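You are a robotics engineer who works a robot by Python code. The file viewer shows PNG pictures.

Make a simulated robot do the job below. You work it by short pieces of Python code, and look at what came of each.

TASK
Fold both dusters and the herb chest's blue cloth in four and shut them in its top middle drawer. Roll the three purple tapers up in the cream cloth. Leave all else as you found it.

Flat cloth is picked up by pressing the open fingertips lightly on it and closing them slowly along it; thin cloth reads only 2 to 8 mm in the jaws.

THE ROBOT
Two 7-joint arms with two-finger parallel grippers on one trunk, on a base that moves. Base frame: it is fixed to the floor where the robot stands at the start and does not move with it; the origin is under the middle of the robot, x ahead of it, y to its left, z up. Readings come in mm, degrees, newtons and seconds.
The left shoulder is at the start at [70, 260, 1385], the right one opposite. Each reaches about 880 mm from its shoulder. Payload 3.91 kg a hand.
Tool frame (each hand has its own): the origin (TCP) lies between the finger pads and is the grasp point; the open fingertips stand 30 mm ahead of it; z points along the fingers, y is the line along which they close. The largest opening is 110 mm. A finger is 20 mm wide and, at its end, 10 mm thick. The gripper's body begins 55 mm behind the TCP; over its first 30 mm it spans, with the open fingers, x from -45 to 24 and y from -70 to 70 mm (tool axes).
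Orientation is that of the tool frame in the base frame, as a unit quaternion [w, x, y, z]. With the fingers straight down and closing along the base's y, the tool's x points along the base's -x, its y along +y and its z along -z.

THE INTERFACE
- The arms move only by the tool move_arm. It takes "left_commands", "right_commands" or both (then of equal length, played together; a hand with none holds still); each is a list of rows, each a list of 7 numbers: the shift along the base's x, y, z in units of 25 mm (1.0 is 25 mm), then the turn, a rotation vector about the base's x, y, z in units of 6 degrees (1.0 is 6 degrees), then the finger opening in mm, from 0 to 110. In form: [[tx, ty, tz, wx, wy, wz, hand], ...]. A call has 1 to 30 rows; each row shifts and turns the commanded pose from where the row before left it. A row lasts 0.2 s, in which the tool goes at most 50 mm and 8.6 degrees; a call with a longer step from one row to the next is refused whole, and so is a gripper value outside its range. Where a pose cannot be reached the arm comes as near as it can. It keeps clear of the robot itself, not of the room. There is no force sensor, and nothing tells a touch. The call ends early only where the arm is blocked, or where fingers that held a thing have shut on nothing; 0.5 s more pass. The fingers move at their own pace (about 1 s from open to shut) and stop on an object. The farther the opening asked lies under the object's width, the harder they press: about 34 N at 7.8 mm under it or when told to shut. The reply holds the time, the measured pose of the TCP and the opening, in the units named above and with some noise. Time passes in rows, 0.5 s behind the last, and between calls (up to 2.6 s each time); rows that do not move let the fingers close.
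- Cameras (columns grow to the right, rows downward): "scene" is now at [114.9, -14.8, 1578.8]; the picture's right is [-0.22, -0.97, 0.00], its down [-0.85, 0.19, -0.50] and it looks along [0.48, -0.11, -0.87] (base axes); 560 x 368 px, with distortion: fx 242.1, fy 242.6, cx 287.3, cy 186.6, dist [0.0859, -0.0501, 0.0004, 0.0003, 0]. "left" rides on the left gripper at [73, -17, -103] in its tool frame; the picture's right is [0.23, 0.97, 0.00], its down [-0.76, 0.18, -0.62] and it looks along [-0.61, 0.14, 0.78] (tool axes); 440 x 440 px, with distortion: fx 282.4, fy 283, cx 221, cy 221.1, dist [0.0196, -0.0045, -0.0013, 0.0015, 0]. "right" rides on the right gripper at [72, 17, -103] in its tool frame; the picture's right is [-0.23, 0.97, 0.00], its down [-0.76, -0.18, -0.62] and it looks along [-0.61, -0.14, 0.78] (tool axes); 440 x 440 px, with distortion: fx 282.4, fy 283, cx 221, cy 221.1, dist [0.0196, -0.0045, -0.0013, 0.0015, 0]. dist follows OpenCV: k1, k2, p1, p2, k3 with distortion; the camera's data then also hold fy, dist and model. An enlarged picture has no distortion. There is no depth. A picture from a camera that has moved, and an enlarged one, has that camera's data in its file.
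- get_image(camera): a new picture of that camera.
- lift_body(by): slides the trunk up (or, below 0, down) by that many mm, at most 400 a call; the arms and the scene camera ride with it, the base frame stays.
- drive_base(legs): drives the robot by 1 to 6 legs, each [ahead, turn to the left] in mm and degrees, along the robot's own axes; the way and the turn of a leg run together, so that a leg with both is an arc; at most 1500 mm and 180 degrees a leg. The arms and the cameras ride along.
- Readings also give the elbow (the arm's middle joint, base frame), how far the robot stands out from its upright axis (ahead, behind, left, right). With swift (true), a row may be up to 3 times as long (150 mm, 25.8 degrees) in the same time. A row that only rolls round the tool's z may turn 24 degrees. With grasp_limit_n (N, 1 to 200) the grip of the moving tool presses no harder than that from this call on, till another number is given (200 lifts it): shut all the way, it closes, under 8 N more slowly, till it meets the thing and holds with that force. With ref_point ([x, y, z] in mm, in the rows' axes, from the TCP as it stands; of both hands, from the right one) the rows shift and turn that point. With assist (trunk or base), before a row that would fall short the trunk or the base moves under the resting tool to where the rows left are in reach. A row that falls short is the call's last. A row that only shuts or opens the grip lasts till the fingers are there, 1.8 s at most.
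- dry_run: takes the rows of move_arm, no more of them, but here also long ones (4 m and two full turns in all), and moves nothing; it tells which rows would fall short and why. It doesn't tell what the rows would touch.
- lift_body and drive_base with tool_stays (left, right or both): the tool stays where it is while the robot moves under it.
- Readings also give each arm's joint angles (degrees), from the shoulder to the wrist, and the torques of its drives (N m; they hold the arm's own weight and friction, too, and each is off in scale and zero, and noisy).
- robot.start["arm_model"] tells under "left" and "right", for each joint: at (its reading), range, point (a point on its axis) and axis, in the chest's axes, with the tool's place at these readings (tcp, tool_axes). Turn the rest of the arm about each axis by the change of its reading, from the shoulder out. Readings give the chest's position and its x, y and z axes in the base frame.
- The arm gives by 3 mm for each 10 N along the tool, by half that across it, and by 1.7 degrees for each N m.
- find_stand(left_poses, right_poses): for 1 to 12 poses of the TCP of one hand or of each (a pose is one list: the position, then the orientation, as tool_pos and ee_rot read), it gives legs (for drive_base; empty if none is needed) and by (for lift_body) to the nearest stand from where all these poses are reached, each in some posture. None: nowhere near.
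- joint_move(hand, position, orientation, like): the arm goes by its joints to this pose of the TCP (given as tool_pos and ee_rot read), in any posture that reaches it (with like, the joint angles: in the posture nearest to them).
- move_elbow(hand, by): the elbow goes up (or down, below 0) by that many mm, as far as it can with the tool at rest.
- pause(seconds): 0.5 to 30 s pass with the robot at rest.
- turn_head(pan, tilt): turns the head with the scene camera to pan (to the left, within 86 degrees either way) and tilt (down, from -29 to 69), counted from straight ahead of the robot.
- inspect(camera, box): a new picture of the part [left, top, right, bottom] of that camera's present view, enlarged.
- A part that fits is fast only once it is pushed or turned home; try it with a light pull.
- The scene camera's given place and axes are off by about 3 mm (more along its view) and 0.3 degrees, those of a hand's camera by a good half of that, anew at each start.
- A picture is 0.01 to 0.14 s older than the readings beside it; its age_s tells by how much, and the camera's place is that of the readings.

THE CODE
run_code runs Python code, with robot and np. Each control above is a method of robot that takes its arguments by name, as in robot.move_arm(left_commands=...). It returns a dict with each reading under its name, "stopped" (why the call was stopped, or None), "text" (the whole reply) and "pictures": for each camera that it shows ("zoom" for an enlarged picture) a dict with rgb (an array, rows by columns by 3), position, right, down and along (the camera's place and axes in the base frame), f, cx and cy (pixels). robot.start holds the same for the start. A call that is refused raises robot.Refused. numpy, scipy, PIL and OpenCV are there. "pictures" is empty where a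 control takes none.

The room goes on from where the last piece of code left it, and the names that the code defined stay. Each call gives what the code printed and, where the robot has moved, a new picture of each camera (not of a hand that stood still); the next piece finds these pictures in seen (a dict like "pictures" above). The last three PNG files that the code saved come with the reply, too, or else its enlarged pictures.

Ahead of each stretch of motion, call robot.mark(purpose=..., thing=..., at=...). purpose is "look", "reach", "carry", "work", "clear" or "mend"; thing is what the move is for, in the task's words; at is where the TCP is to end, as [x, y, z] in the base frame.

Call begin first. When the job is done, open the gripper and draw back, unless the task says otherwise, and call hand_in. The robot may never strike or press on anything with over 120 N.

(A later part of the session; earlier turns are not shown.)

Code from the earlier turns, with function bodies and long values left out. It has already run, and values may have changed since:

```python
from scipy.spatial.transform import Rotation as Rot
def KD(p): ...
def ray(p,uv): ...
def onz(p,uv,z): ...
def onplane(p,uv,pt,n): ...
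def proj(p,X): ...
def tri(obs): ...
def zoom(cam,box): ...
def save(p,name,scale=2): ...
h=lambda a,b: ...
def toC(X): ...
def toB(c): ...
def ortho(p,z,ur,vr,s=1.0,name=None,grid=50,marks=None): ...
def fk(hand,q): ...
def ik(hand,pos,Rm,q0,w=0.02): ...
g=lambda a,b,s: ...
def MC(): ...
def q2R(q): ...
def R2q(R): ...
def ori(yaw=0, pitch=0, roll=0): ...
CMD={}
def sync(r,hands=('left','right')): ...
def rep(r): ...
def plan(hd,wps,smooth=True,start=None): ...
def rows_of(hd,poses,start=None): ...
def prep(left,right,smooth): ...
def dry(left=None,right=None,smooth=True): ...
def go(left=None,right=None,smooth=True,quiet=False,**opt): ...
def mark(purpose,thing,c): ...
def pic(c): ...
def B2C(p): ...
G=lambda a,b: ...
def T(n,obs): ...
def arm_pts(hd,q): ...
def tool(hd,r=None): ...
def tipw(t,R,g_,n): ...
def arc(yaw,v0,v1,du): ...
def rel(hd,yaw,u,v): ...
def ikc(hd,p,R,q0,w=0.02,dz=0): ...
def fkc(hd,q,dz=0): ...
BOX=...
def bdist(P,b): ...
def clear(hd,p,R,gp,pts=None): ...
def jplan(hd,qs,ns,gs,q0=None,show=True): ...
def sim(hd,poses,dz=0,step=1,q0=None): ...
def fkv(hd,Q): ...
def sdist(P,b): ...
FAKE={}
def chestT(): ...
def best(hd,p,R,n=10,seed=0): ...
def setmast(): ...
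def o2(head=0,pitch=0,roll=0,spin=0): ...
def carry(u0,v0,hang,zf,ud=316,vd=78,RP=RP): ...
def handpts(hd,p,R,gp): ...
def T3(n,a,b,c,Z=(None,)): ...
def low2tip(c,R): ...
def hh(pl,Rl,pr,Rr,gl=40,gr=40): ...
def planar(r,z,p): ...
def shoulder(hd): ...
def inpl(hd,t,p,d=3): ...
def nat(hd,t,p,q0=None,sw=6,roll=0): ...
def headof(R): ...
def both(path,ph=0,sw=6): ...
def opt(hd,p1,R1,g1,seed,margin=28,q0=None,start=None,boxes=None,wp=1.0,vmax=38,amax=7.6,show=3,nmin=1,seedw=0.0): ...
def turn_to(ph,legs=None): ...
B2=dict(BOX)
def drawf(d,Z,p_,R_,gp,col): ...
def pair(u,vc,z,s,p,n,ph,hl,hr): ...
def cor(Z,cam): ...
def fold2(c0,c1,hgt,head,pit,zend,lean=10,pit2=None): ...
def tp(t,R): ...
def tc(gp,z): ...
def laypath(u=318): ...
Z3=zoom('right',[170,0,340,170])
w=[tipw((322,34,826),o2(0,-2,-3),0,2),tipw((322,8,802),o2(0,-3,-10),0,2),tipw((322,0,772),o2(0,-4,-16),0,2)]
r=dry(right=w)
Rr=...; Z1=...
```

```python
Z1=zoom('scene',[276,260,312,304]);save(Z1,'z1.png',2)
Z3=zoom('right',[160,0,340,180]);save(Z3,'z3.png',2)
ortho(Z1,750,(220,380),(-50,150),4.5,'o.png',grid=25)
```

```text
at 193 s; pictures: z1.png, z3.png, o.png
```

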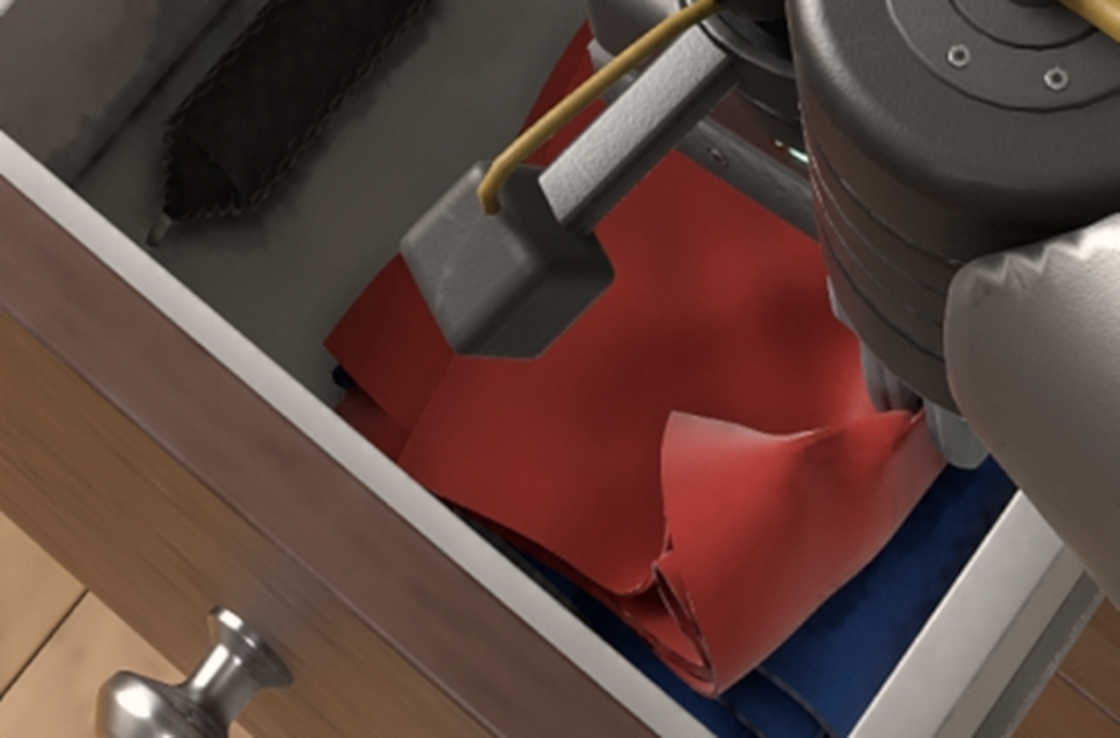

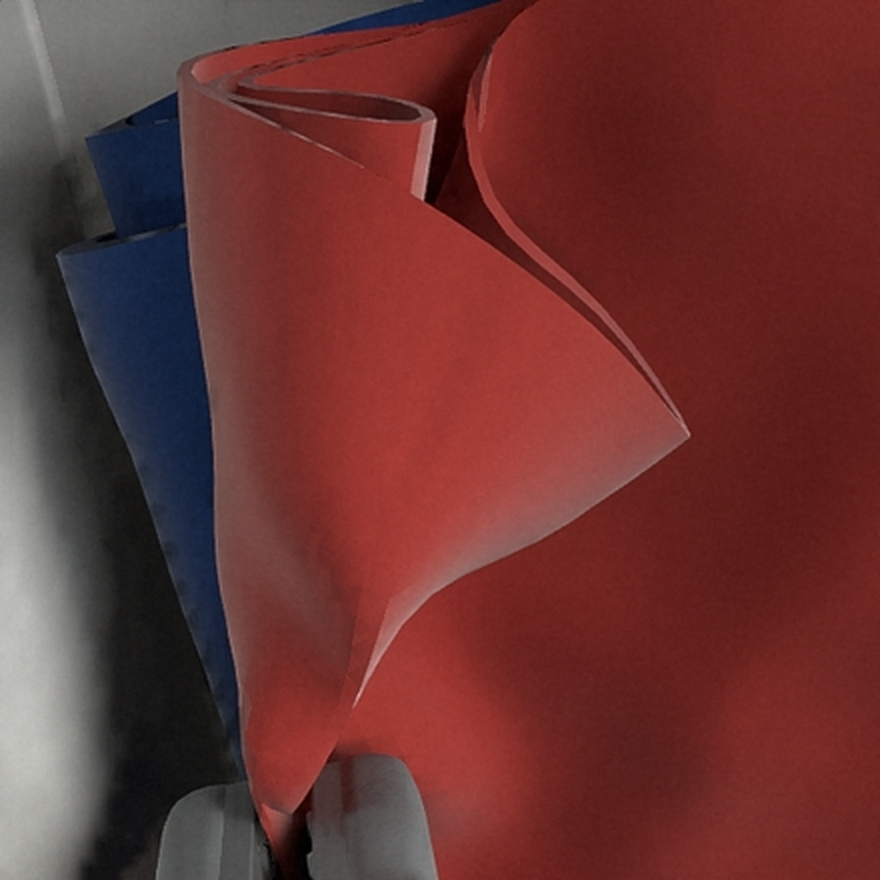

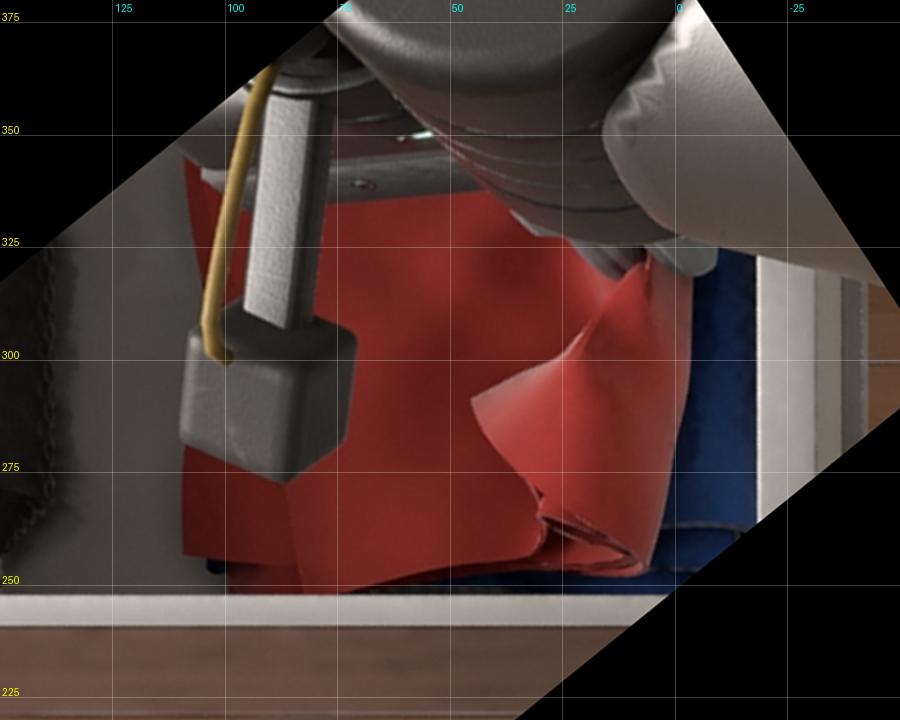

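```python
Rz=o2(0,-4,-17)
mark('clear','red duster',tp((322,20,840),Rz))
w=[tipw((322,-1,764),Rz,0,1)]
q=sim('right',plan('right',w),step=1)
go(right=w,quiet=True)
go(right=[tipw((322,2,764),Rz,14,1),(None,None,14,1)],smooth=False)
Rr=pic('right');save(Rr,'r.png',2)
Z1=zoom('scene',[276,260,312,304]);save(Z1,'z1.png',2)
```

```text
1 [324.1   7.7 792.6] q [ 12.1  -5.2 -33.2  65.   10.3 -95.5  62.2] e0 elb [ 231.1 -212.8 1067.9] dR 15
t 193.9 stopped None base [-90.3, -140.1, 19.9] chest z 1429.2
left [ 223.5  235.  1006.3] err [-0.2  0.3  0.1] rot err 0.0 gap 44.3 elbow [-143.   170.4 1059. ]
    q [4.4, 12.6, -37.0, 120.6, 29.5, -89.2, -2.6] tau [8.2, -0.88, 1.64, 7.29, -0.08, 0.43, -0.02]
right [323.5  11.  792.6] err [-0.6  0.2 -0. ] rot err 0.3 gap 14.3 elbow [ 231.8 -209.4 1069. ]
    q [12.6, -5.6, -33.6, 64.2, 10.4, -95.3, 62.3] tau [11.56, -6.57, -0.18, 6.34, 0.04, -0.19, -0.04]
at 194 s; pictures: scene, right, r.png, z1.png
```

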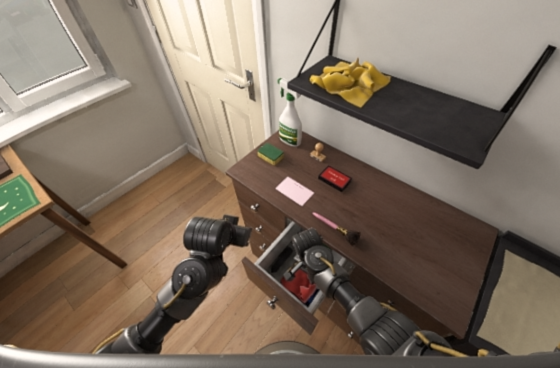

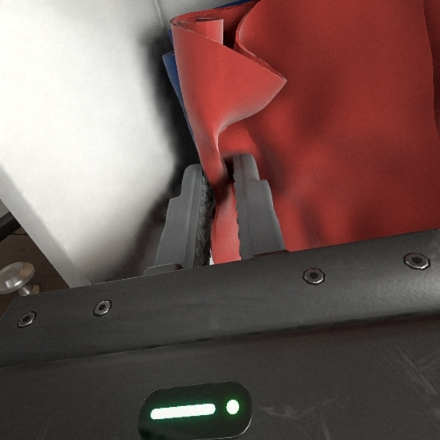

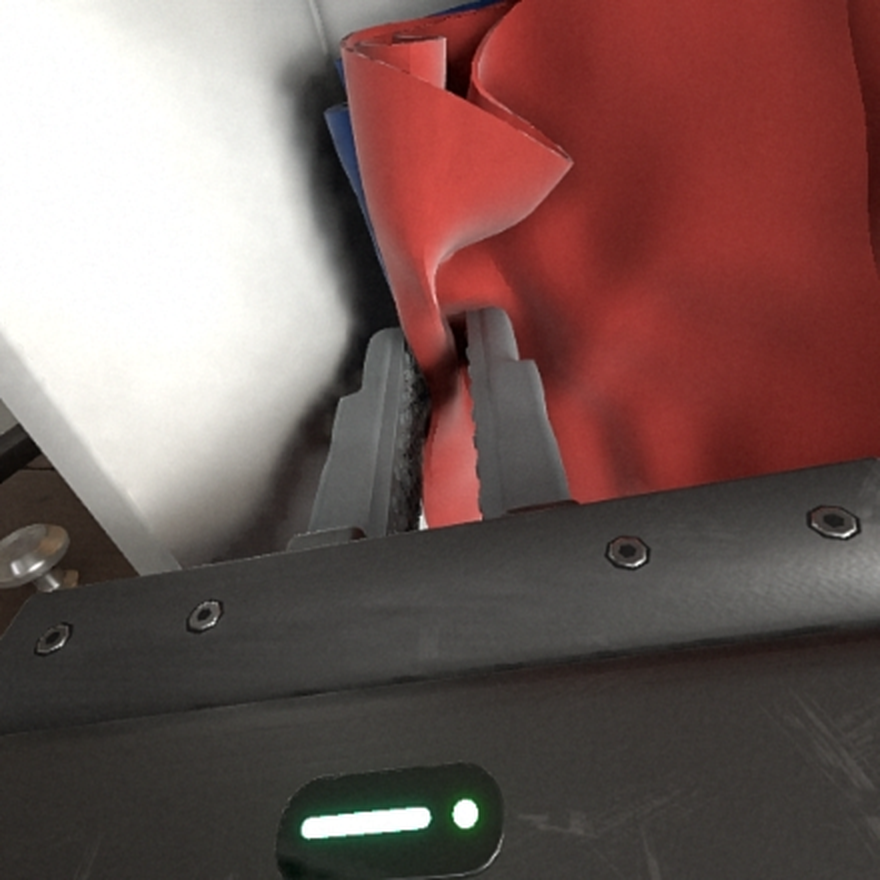

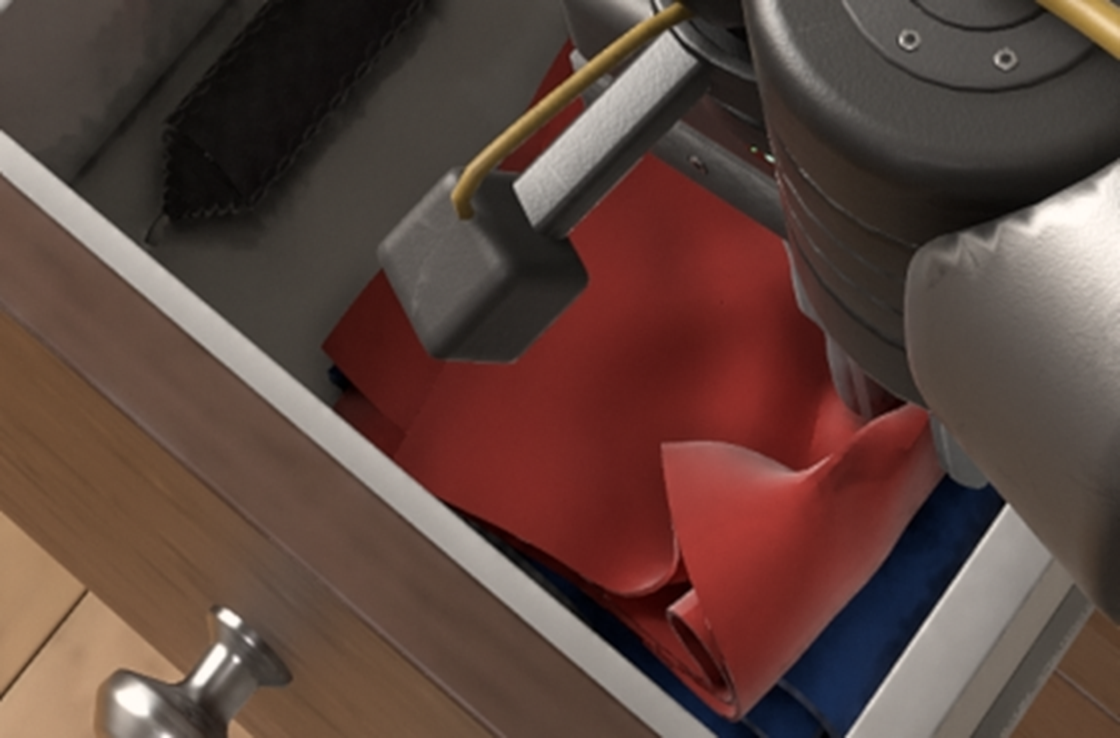

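```python
w=[tipw((322,7,785),o2(0,-4,-15),14,2),tipw((322,30,835),o2(0,-4,-8),14,2)]
r=dry(right=w)
if 'every' in r['text']:
    go(right=w)
    Rr=pic('right');save(Rr,'r.png',2)
    Z1=zoom('scene',[270,250,320,305]);save(Z1,'z1.png',2)
    ortho(cor(Rr,'right'),755,(220,440),(-50,190),3.6,'o.png',grid=25)
```

```text
right_commands 4 max step 32.2 mm 3.5 deg
every row is in reach
t 195.6 stopped None base [-90.2, -140.1, 19.9] chest z 1429.2
left [ 223.5  235.1 1006.1] err [-0.1  0.4 -0.1] rot err 0.0 gap 44.3 elbow [-143.   170.4 1059. ]
    q [4.4, 12.6, -37.0, 120.6, 29.5, -89.2, -2.6] tau [8.42, -0.68, 1.61, 7.22, -0.09, 0.39, -0.02]
right [323.6  34.7 865. ] err [-0.5  0.5  0.4] rot err 0.3 gap 14.3 elbow [ 222.2 -227.6 1063. ]
    q [9.6, -4.5, -32.1, 83.3, 11.0, -103.0, 60.3] tau [11.39, -5.99, -0.18, 6.39, -0.08, 0.05, -0.03]
at 196 s; pictures: scene, right, r.png, z1.png, o.png
```

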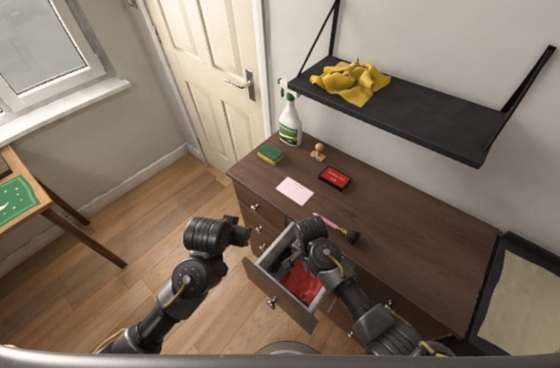

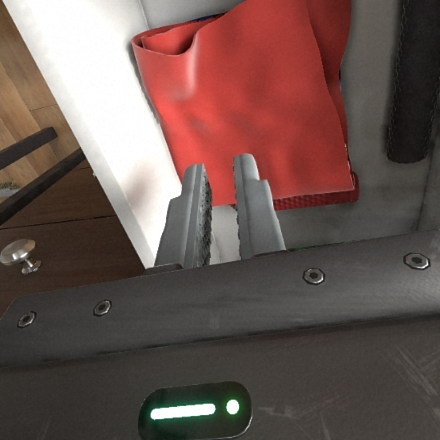

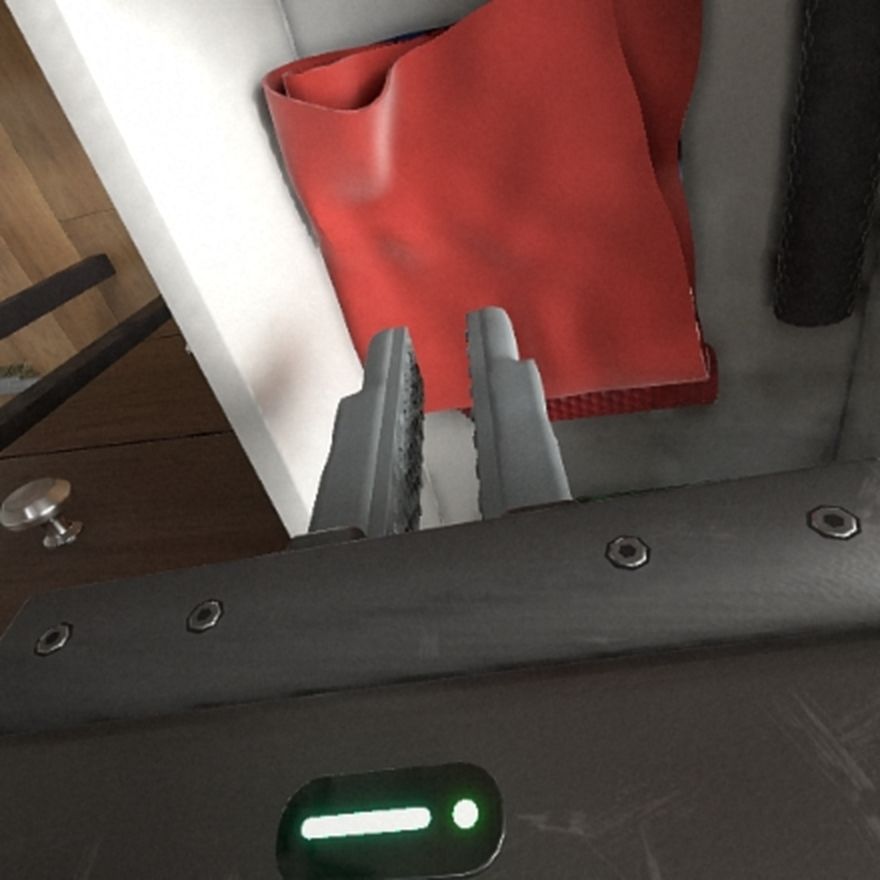

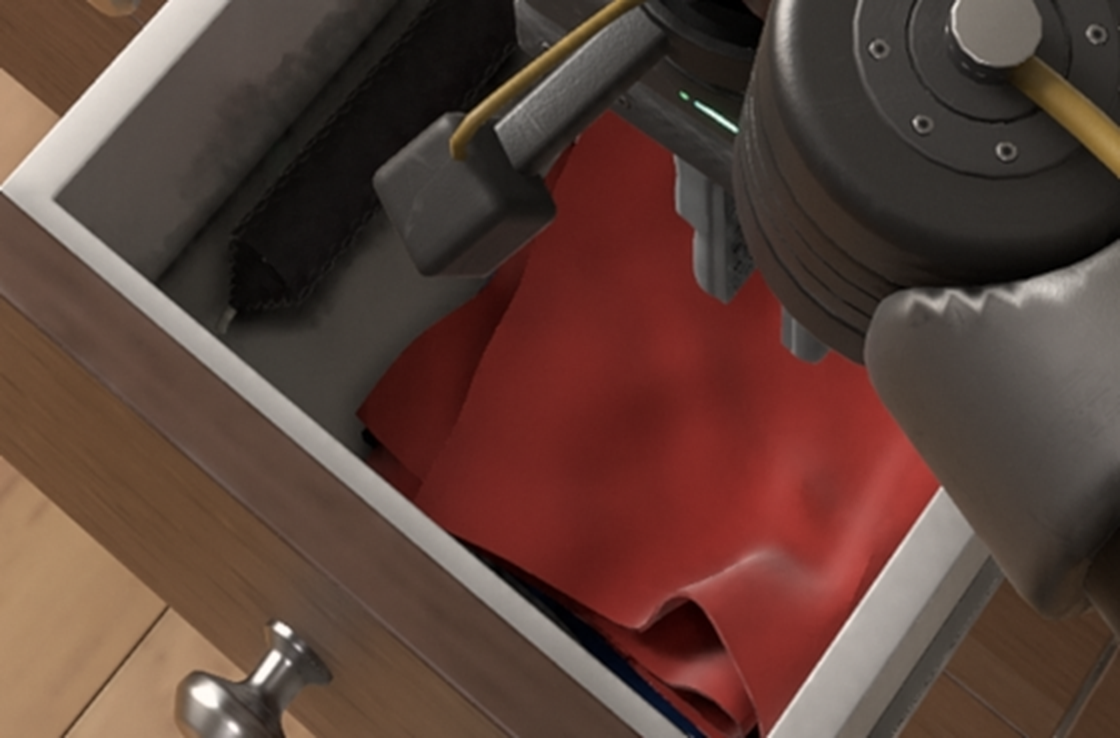

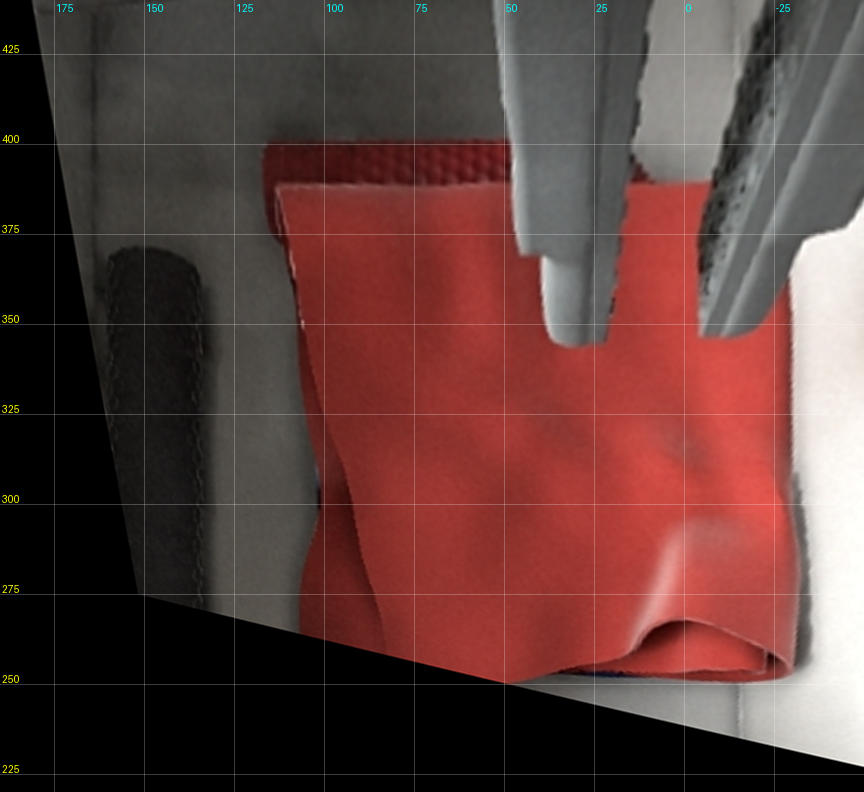

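```python
ZY=zoom('scene',[300,48,400,114]);save(ZY,'zy.png',2)
ZY2=zoom('scene',[305,62,355,102]);save(ZY2,'zy2.png',2)
ortho(ZY,1263,(570,830),(70,340),3.2,'o.png',grid=25)
print(toC(ZY['position']))
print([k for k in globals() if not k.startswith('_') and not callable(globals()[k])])
```

```text
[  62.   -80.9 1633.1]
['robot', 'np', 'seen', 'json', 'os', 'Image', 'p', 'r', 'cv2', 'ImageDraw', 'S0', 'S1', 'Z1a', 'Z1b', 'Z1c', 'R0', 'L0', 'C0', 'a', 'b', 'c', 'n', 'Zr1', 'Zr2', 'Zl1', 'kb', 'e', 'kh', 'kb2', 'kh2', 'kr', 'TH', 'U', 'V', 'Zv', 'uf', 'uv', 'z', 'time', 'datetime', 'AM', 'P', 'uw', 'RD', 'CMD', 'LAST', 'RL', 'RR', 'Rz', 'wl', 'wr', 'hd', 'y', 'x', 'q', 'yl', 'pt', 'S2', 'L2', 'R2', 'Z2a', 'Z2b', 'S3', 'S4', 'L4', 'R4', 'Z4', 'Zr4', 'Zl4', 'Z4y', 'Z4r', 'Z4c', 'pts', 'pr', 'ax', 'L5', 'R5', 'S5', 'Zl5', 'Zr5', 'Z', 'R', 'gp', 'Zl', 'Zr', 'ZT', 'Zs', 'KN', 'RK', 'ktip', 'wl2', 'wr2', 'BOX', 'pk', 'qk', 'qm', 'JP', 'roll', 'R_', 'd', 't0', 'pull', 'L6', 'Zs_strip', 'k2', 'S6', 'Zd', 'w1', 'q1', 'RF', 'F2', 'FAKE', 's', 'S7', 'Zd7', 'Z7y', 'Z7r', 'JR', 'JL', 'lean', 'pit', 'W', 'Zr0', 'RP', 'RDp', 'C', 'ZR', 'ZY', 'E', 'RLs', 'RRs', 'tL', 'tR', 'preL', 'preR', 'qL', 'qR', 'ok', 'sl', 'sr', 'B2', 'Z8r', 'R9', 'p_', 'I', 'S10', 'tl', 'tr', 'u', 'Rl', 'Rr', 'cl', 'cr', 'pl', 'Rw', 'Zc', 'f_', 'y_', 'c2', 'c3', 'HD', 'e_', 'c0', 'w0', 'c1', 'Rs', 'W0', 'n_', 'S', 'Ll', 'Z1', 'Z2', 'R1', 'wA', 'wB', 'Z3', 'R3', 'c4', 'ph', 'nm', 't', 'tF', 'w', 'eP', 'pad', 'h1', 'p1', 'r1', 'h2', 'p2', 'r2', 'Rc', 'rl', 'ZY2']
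at 196 s; pictures: zy.png, zy2.png, o.png
```

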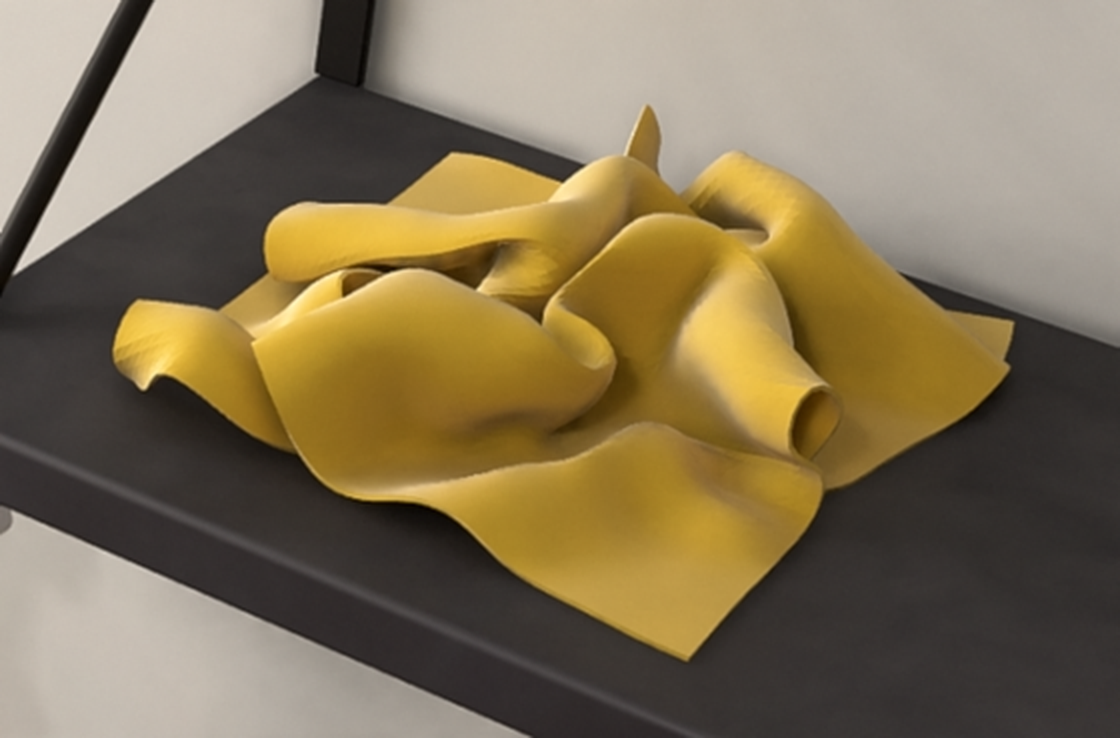

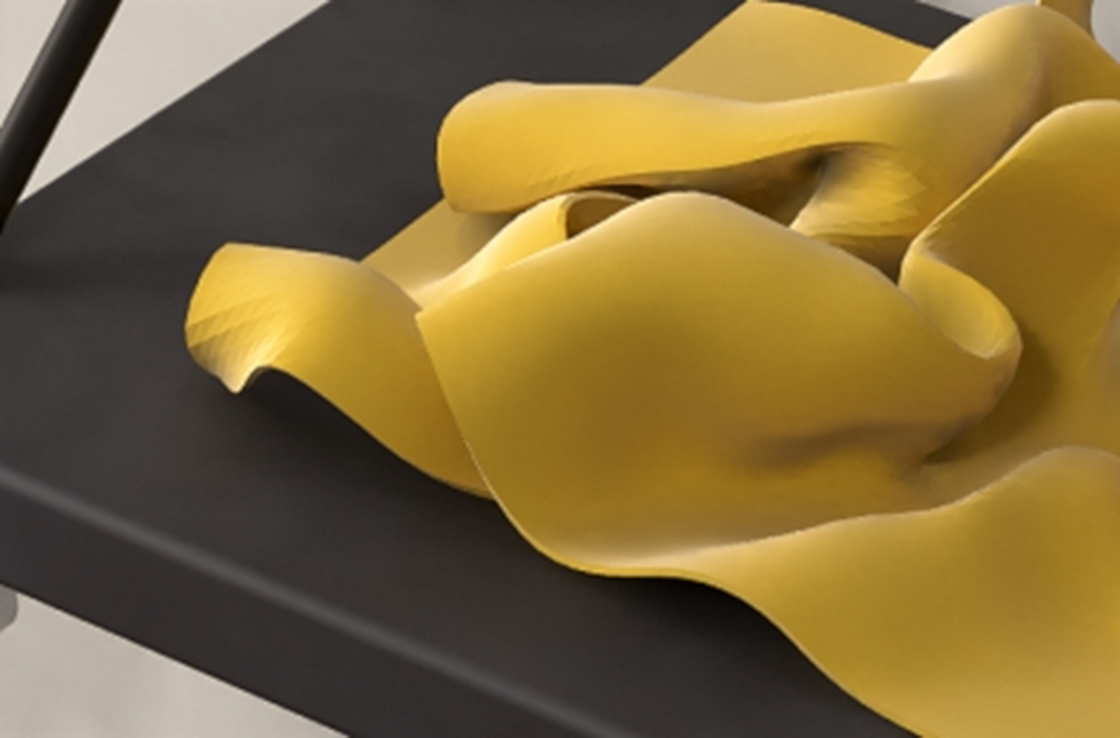

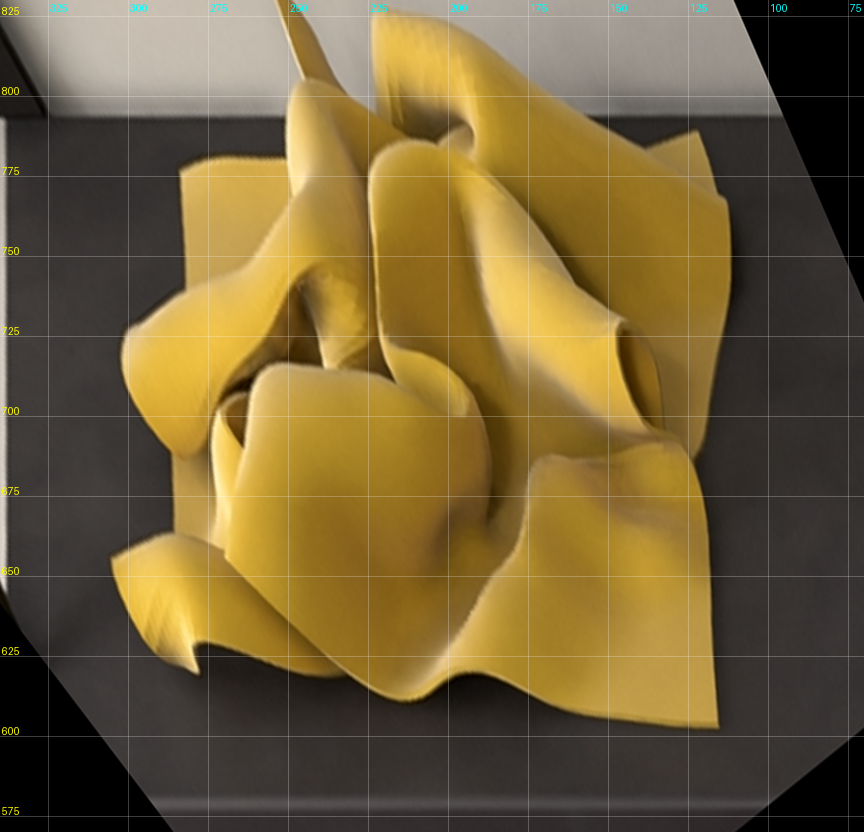

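```python
print(B2)
for ph in (39.1,30,22):
    FAKE['s']=(-39,-162,ph,1429.3);print('heading',ph,'shoulders',shoulder('left'),shoulder('right'))
    for hd,t in [('right',(628,140,1270)),('right',(615,10,1300)),('left',(640,225,1270)),('left',(635,270,1272))]:
        for p in (54,):
            R=nat(hd,t,p);b=best(hd,tp(t,R),R,n=4);print(hd,t,p,'head %.0f'%headof(R),b)
FAKE.clear()
```

```text
{'chest': ((411, 805), (-370, 518), (0, 902)), 'shelf': ((590, 830), (-400, 347), (1000, 1258)), 'side': ((408, 790), (-835, -380), (860, 902)), 'wall': ((815, 2000), (-2000, 2000), (0, 2500)), 'mast': ((np.float64(-315.5730074387971), np.float64(-85.57300743879709)), (np.float64(-281.48093120167255), np.float64(-41.48093120167252)), (0, 1500)), 'torso': ((np.float64(-185.5730074387971), np.float64(89.42699256120291)), (np.float64(-311.48093120167255), np.float64(-11.480931201672519)), (np.float64(1299.6), np.float64(1539.6))), 'dR': ((217, 424), (-38, -26), (697, 836)), 'dL': ((217, 424), (178, 190), (697, 836)), 'dF': ((217, 231), (-38, 190), (697, 836)), 'dP': ((199, 217), (-71, 220), (697, 872)), 'dB': ((217, 424), (-38, 190), (690, 731))}
heading 39.1 shoulders [-148.7   83.9 1429.3] [ 179.3 -319.6 1429.3]
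right (628, 140, 1270) 54 head 43 (np.False_, np.float64(-20.88358074567448), array([ 46.1,   5.5, -29.7, 103.3,  56.3, -94.1, -28.2]))
right (615, 10, 1300) 54 head 34 (np.False_, np.float64(-5.7967753072900905), array([  36.4,    6. ,   -4.1,  126.8,    1.5, -109.2,    7.2]))
left (640, 225, 1270) 54 head 17 (np.False_, np.float64(-3.0000000000053735), array([ 64.4, -14.5, -35.9,  58.9, -23.7, -64.7,  46.9]))
left (635, 270, 1272) 54 head 21 (np.False_, np.float64(-3.0000000000000036), array([ 63.1, -14.5, -31.4,  58.3, -13.1, -66.4,  35. ]))
heading 30 shoulders [-108.4   98.2 1429.3] [ 151.6 -352.2 1429.3]
right (628, 140, 1270) 54 head 43 (np.False_, np.float64(-9.841982519486622), array([ 44.2,  -7.7, -14.6,  96.1,  -9.8, -86.7,  15.3]))
right (615, 10, 1300) 54 head 35 (np.False_, np.float64(-11.392773549253036), array([  39.3,   -2.2,   -9.7,  118.2,   -2.4, -103.6,    8.2]))
left (640, 225, 1270) 54 head 13 (np.False_, np.float64(-6.151818515783617), array([ 53.3, -11.3, -19.1,  75.6, -10.1, -75.1,  18.7]))
left (635, 270, 1272) 54 head 16 (np.False_, np.float64(-8.763703350596739), array([ 54.4,  -8.7, -17.1,  74.4, -10.2, -74.6,  18.8]))
heading 22 shoulders [ -71.5  105.3 1429.3] [ 123.3 -376.8 1429.3]
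right (628, 140, 1270) 54 head 42 (np.False_, np.float64(-4.360894463430659), array([ 47.9, -13.1, -21.1,  86.3, -10.2, -81.1,  17.9]))
right (615, 10, 1300) 54 head 35 (np.False_, np.float64(-15.34207095012755), array([ 44.6,  -2.2, -27.3, 109.8,  23.3, -99. ,  -4. ]))
left (640, 225, 1270) 54 head 13 (np.False_, np.float64(-12.555369692460367), array([ 48.9,  -4.9, -13.1,  86.5, -10.3, -81.3,  17.3]))
left (635, 270, 1272) 54 head 16 (np.False_, np.float64(-15.209746816628158), array([ 49.7,  -2.3, -10.8,  85.5, -10.2, -80.9,  17.3]))
at 196 s; pictures: none, as the robot has not moved
```

```python
bc=np.array([-39.,-162,0])
def rotb(p,R,d):
    M=Rot.from_euler('z',d,degrees=True).as_matrix();return bc+M@(np.array(p,float)-bc),M@R
FAKE['s']=(-39,-162,28,1429.3)
tRp=(582,98,1312);tLp=(570,235,1322)
RRp=nat('right',tRp,62);RLp=nat('left',tLp,60)
qR=ikc('right',tp(tRp,RRp),RRp,[44,-7,-14,100,0,-90,5]);qL=ikc('left',tp(tLp,RLp),RLp,[50,-7,-14,90,0,-85,5])
print(headof(RRp),headof(RLp),qR,qL)
FAKE.clear()
pR,RR_=rotb(tp(tRp,RRp),RRp,11.1);pL,RL_=rotb(tp(tLp,RLp),RLp,11.1)
print(pR,pL)
B3=dict(BOX);B3['shelf']=((583,830),(-400,347),(1000,1261));B3.pop('mast');B3.pop('torso')
JR=opt('right',pR,RR_,36,qR[0],boxes=B3,seedw=0.5)
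JL=opt('left',pL,RL_,36,qL[0],boxes=B3,seedw=0.5,nmin=len(JR))
```

```text
44.174538959192816 13.873310320128567 (array([ 39.2,  -7.8, -18.7, 112.3,  -0.2, -89.9,   6.9]), np.float64(0.00174483974999388)) (array([ 46.1,  -8.7, -16.6, 100. ,   0.6, -86.6,   6.5]), np.float64(0.0013288924167111245))
[ 505.2  190.9 1326.1] [ 458.6  333.9 1337. ]
opt right rows 14 len 521 straight 520 turn 89 q end [ 39.   -7.9 -18.7 112.9  -2.  -90.4   8.5] end err 0.0
1 [340.1  48.2 895.2] q [  10.9   -3.6  -32.2   88.2    9.3 -104.2   57.7] e0 elb [ 232.7 -225.9 1064.5] chest 50
4 [385.3  87.1 989.7] q [  15.9   -2.3  -31.3  100.3    4.4 -105.9   49.3] e0 elb [ 262.8 -212.8 1073.5] chest 59
7 [ 426.2  122.  1087.6] q [  21.9   -2.8  -28.5  108.4    0.3 -104.7   39.1] e0 elb [ 290.6 -188.1 1089.4] shelf 147
10 [ 462.9  153.5 1188.3] q [  28.7   -4.7  -24.1  112.9   -3.  -100.5   27.6] e0 elb [ 314.8 -155.4 1112.9] shelf 88
13 [ 495.4  182.  1291.3] q [ 36.1  -7.7 -18.6 113.5  -6.3 -93.4  15.6] e0 elb [ 334.1 -118.  1144.6] shelf 60
14 [ 505.2  190.9 1326.1] q [ 38.7  -8.9 -16.6 112.9  -7.6 -90.4  11.8] e0 elb [ 339.8 -105.2 1157.3] shelf 67
opt left rows 14 len 418 straight 418 turn 30 q end [ 45.7  -8.3 -17.6 101.2   4.2 -87.4   3.9] end err 0.0
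1 [ 242.   242.6 1028.4] q [  7.3  11.7 -36.7 120.9  29.2 -90.2  -2.6] e0 elb [-124.7  177.8 1061.2] dP 134
4 [ 295.5  265.5 1096.5] q [ 16.3   8.4 -35.2 120.1  28.3 -92.3  -3.3] e0 elb [ -66.5  197.9 1074.7] torso 178
7 [ 347.   287.1 1166.6] q [ 25.6   4.4 -33.1 116.9  27.7 -92.9  -4.6] e0 elb [  -6.7  213.7 1098.9] torso 188
10 [ 396.3  307.7 1238.5] q [ 34.6  -0.5 -29.7 111.4  26.9 -91.9  -7. ] e0 elb [  51.7  221.3 1133.3] shelf 155
13 [ 443.4  327.5 1312.1] q [ 43.5  -6.3 -24.4 103.7  25.3 -88.8 -10.5] e0 elb [ 106.5  219.6 1177. ] shelf 117
14 [ 458.6  333.9 1337. ] q [ 46.6  -8.4 -22.2 100.6  24.4 -87.4 -11.7] e0 elb [ 123.5  217.2 1193.8] shelf 115
at 196 s; pictures: none, as the robot has not moved
```

```python
r=dry(left=JL,right=JR)
if 'every' in r['text']:
    mark('reach','yellow duster',tp((626,138,1268),RRp))
    go(left=JL,right=JR,quiet=True)
    r=turn_to(28);rep(r)
    Rr=pic('right');save(Rr,'r.png',2)
    Ll=pic('left');save(Ll,'l.png',2)
    S=pic('scene');save(S,'s.png',2)
```

```text
left_commands 14 max step 29.9 mm 2.4 deg
right_commands 14 max step 37.2 mm 6.4 deg
every row is in reach
base [ -33.8 -160.     0. ] heading 27.8 None
t 201.2 stopped None base [-84.5, -140.0, 8.6] chest z 1429.8
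left [ 543.1  231.6 1337.2] err [0. 0. 0.] rot err 0.0 gap 35.3 elbow [ 191.1  180.9 1194. ]
    q [46.5, -8.2, -21.9, 100.7, 22.3, -87.4, -10.0] tau [19.91, -5.02, 1.11, 5.65, -0.32, 0.77, -0.07]
right [ 561.6   82.1 1325. ] err [0. 0. 0.] rot err 0.0 gap 34.4 elbow [ 342.7 -178.2 1157. ]
    q [38.6, -8.9, -16.2, 112.9, -9.1, -90.2, 12.7] tau [18.72, -4.01, 0.05, 4.57, 0.23, 0.95, 0.0]
at 201 s; pictures: scene, right, left, r.png, l.png, s.png
```

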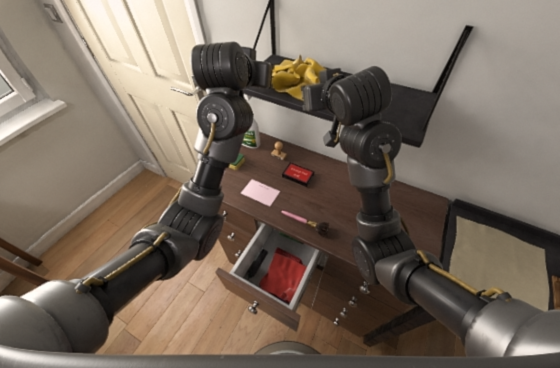

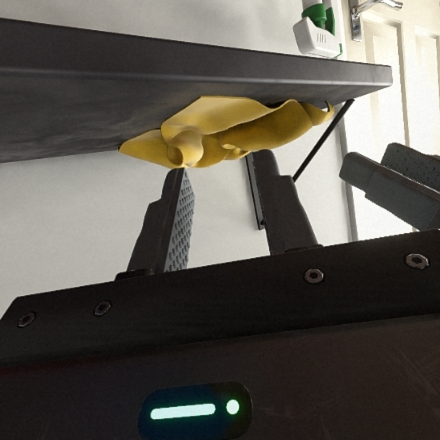

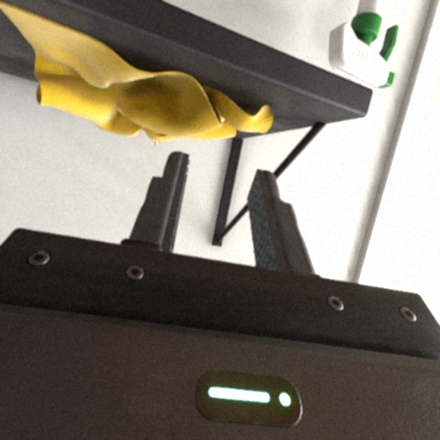

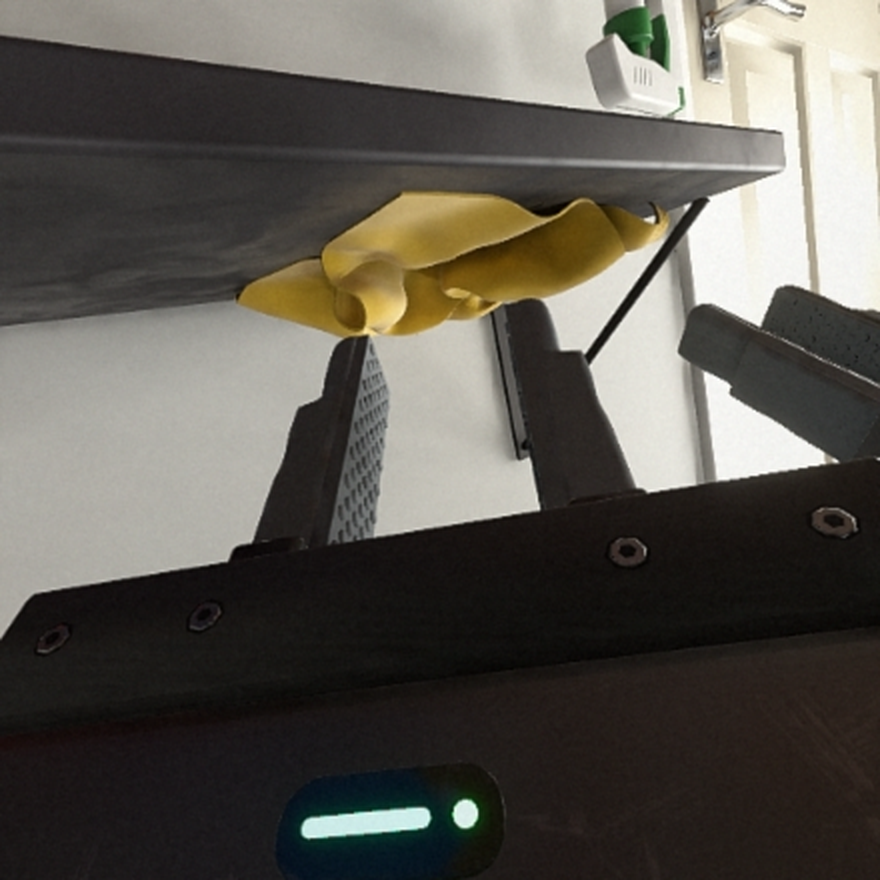

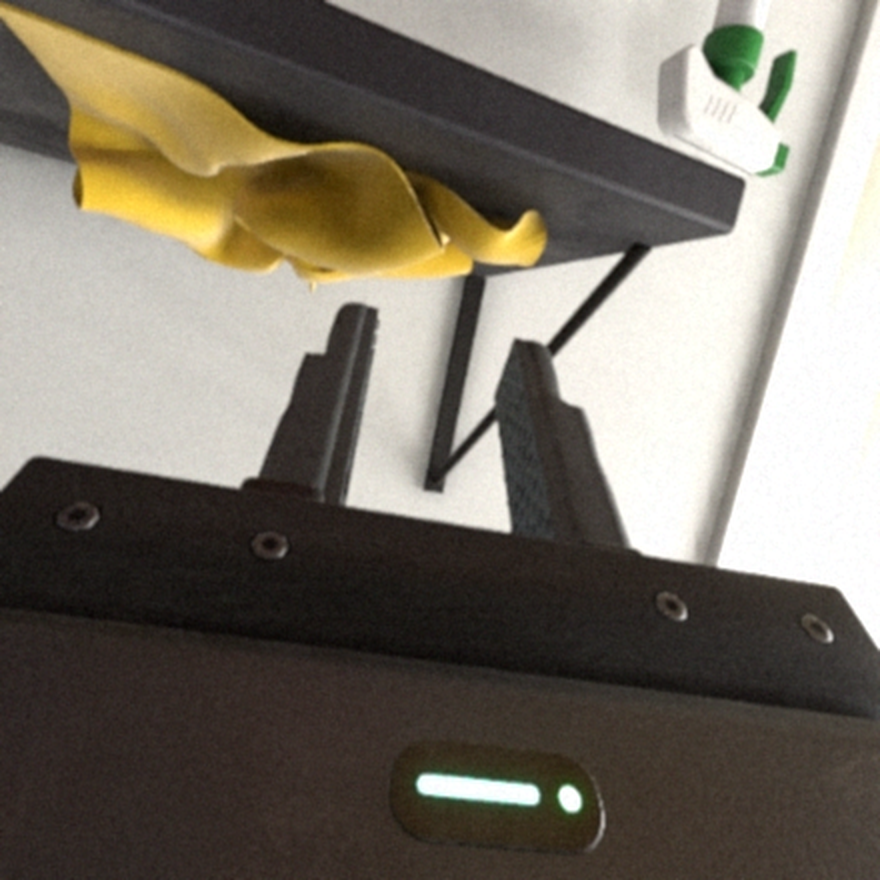

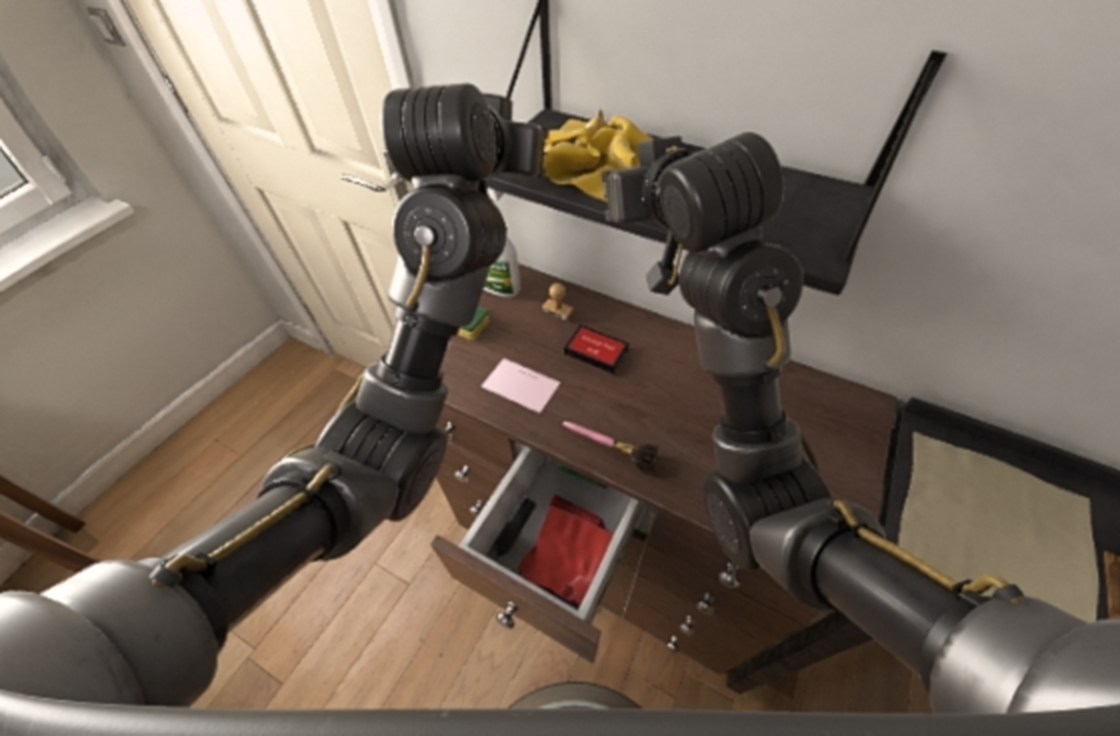

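```python
Zr=zoom('right',[160,60,340,180]);save(Zr,'zr.png',2)
Zl=zoom('left',[190,70,290,150]);save(Zl,'zl.png',2)
FR=T('FR',[(cor(Rr,'right'),h(402,192)),(ZY,h(688,660))])
T('FLtip',[(cor(Ll,'left'),h(530,210)),(ZY,h(144,390))])
T('FLtip',[(cor(Ll,'left'),h(530,210)),(cor(Rr,'right'),h(652,202))])
T('point',[(cor(Ll,'left'),h(446,242)),(ZY,h(252,342))])
Zd=zoom('scene',[215,215,335,335]);save(Zd,'zd.png',2)
```

```text
FR [ 604.9  115.6 1262.3] [0.5, 0.5]
FLtip [ 616.9  276.7 1265. ] [0.6, 0.6]
FLtip [ 624.7  281.3 1262.4] [0.4, 0.4]
point [ 626.1  251.9 1281.7] [0.1, 0.1]
at 201 s; pictures: zr.png, zl.png, zd.png
```

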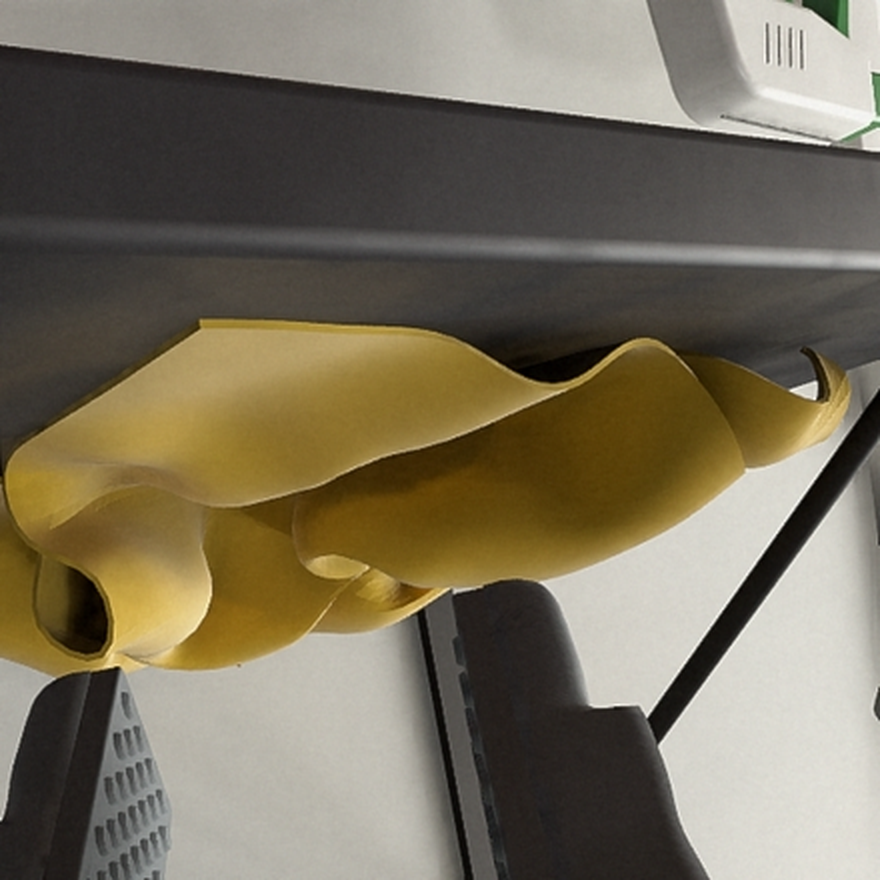

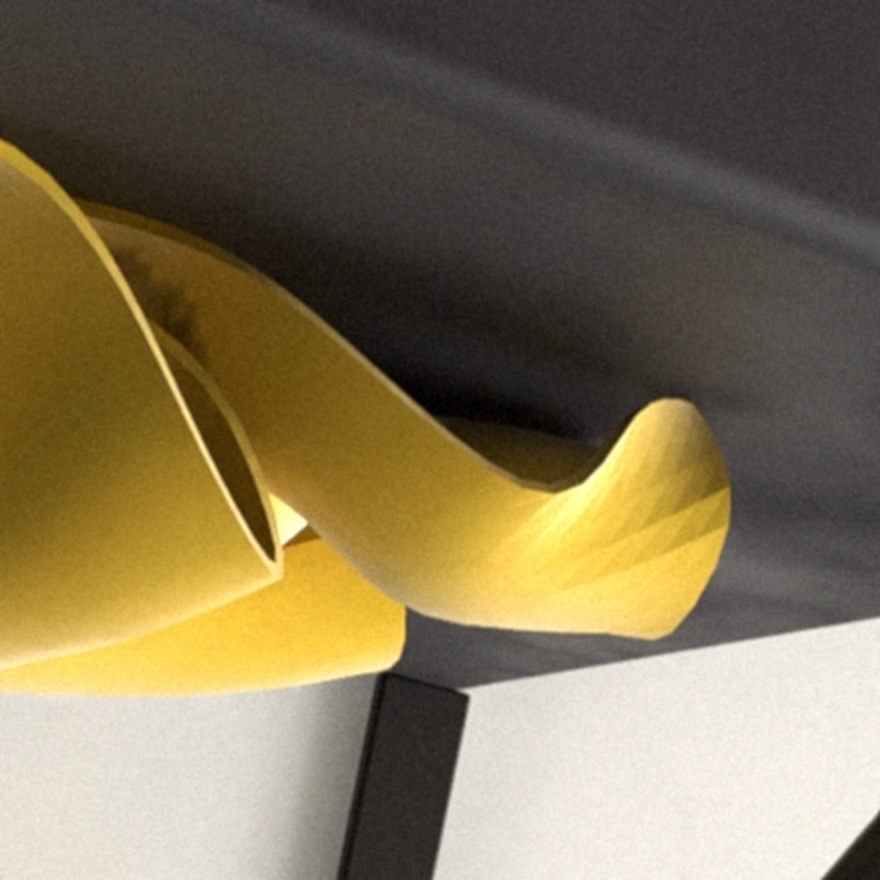

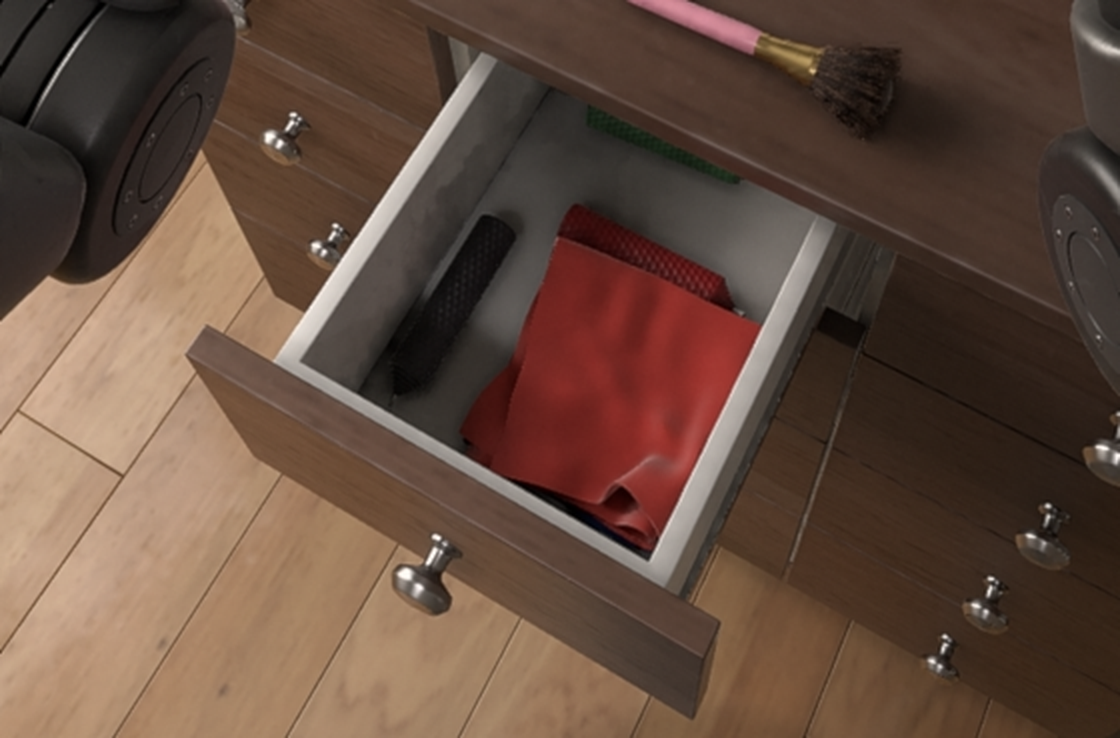

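```python
RY=o2(43,54);dg=np.array([np.cos(np.radians(44.5)),np.sin(np.radians(44.5)),0])
cY=np.array([605,115.6,0])+dg*30
def atz(c,z): return np.array([c[0],c[1],z],float)
w=[tipw(low2tip(atz(cY-dg*8,1280),o2(43.5,56)),o2(43.5,56),36,3),tipw(low2tip(atz(cY,1259),RY),RY,36,3)]
P=plan('right',w);sim('right',P)
from scipy.spatial.distance import cdist
HL=handpts('left',*CMD['left'])
print([round(cdist(HL,handpts('right',*p)).min()) for p in P])
r=dry(right=w)
```

```text
1 [ 582.1   98.  1318.4] q [ 41.   -9.2 -15.7 106.5  -8.9 -88.2  12.7] e0 elb [ 351.  -170.7 1168.7] shelf 37
2 [ 598.2  110.6 1311.8] q [ 43.1  -9.5 -15.3 101.   -8.6 -86.8  12.6] e0 elb [ 358.4 -164.4 1179.2] shelf 29
3 [ 606.7  117.7 1305.1] q [ 44.5  -9.8 -15.1  97.5  -8.5 -86.6  12.7] e0 elb [ 362.4 -160.2 1186. ] shelf 22
4 [ 609.9  121.  1298.3] q [ 44.6  -9.6 -15.5  96.   -8.2 -85.9  13. ] e0 elb [ 363.7 -161.  1186.5] shelf 15
5 [ 612.1  123.2 1291.6] q [ 44.6  -9.4 -15.9  94.8  -8.  -85.4  13.3] e0 elb [ 364.4 -161.9 1186.4] shelf 8
6 [ 612.9  124.1 1284.7] q [ 44.4  -9.2 -16.3  94.1  -7.8 -85.1  13.6] e0 elb [ 364.3 -163.3 1185.2] shelf 1
[34, 30, 29, 29, 29, 27]
right_commands 6 max step 26.7 mm 2.0 deg
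every row is in reach
at 201 s; pictures: scene
```

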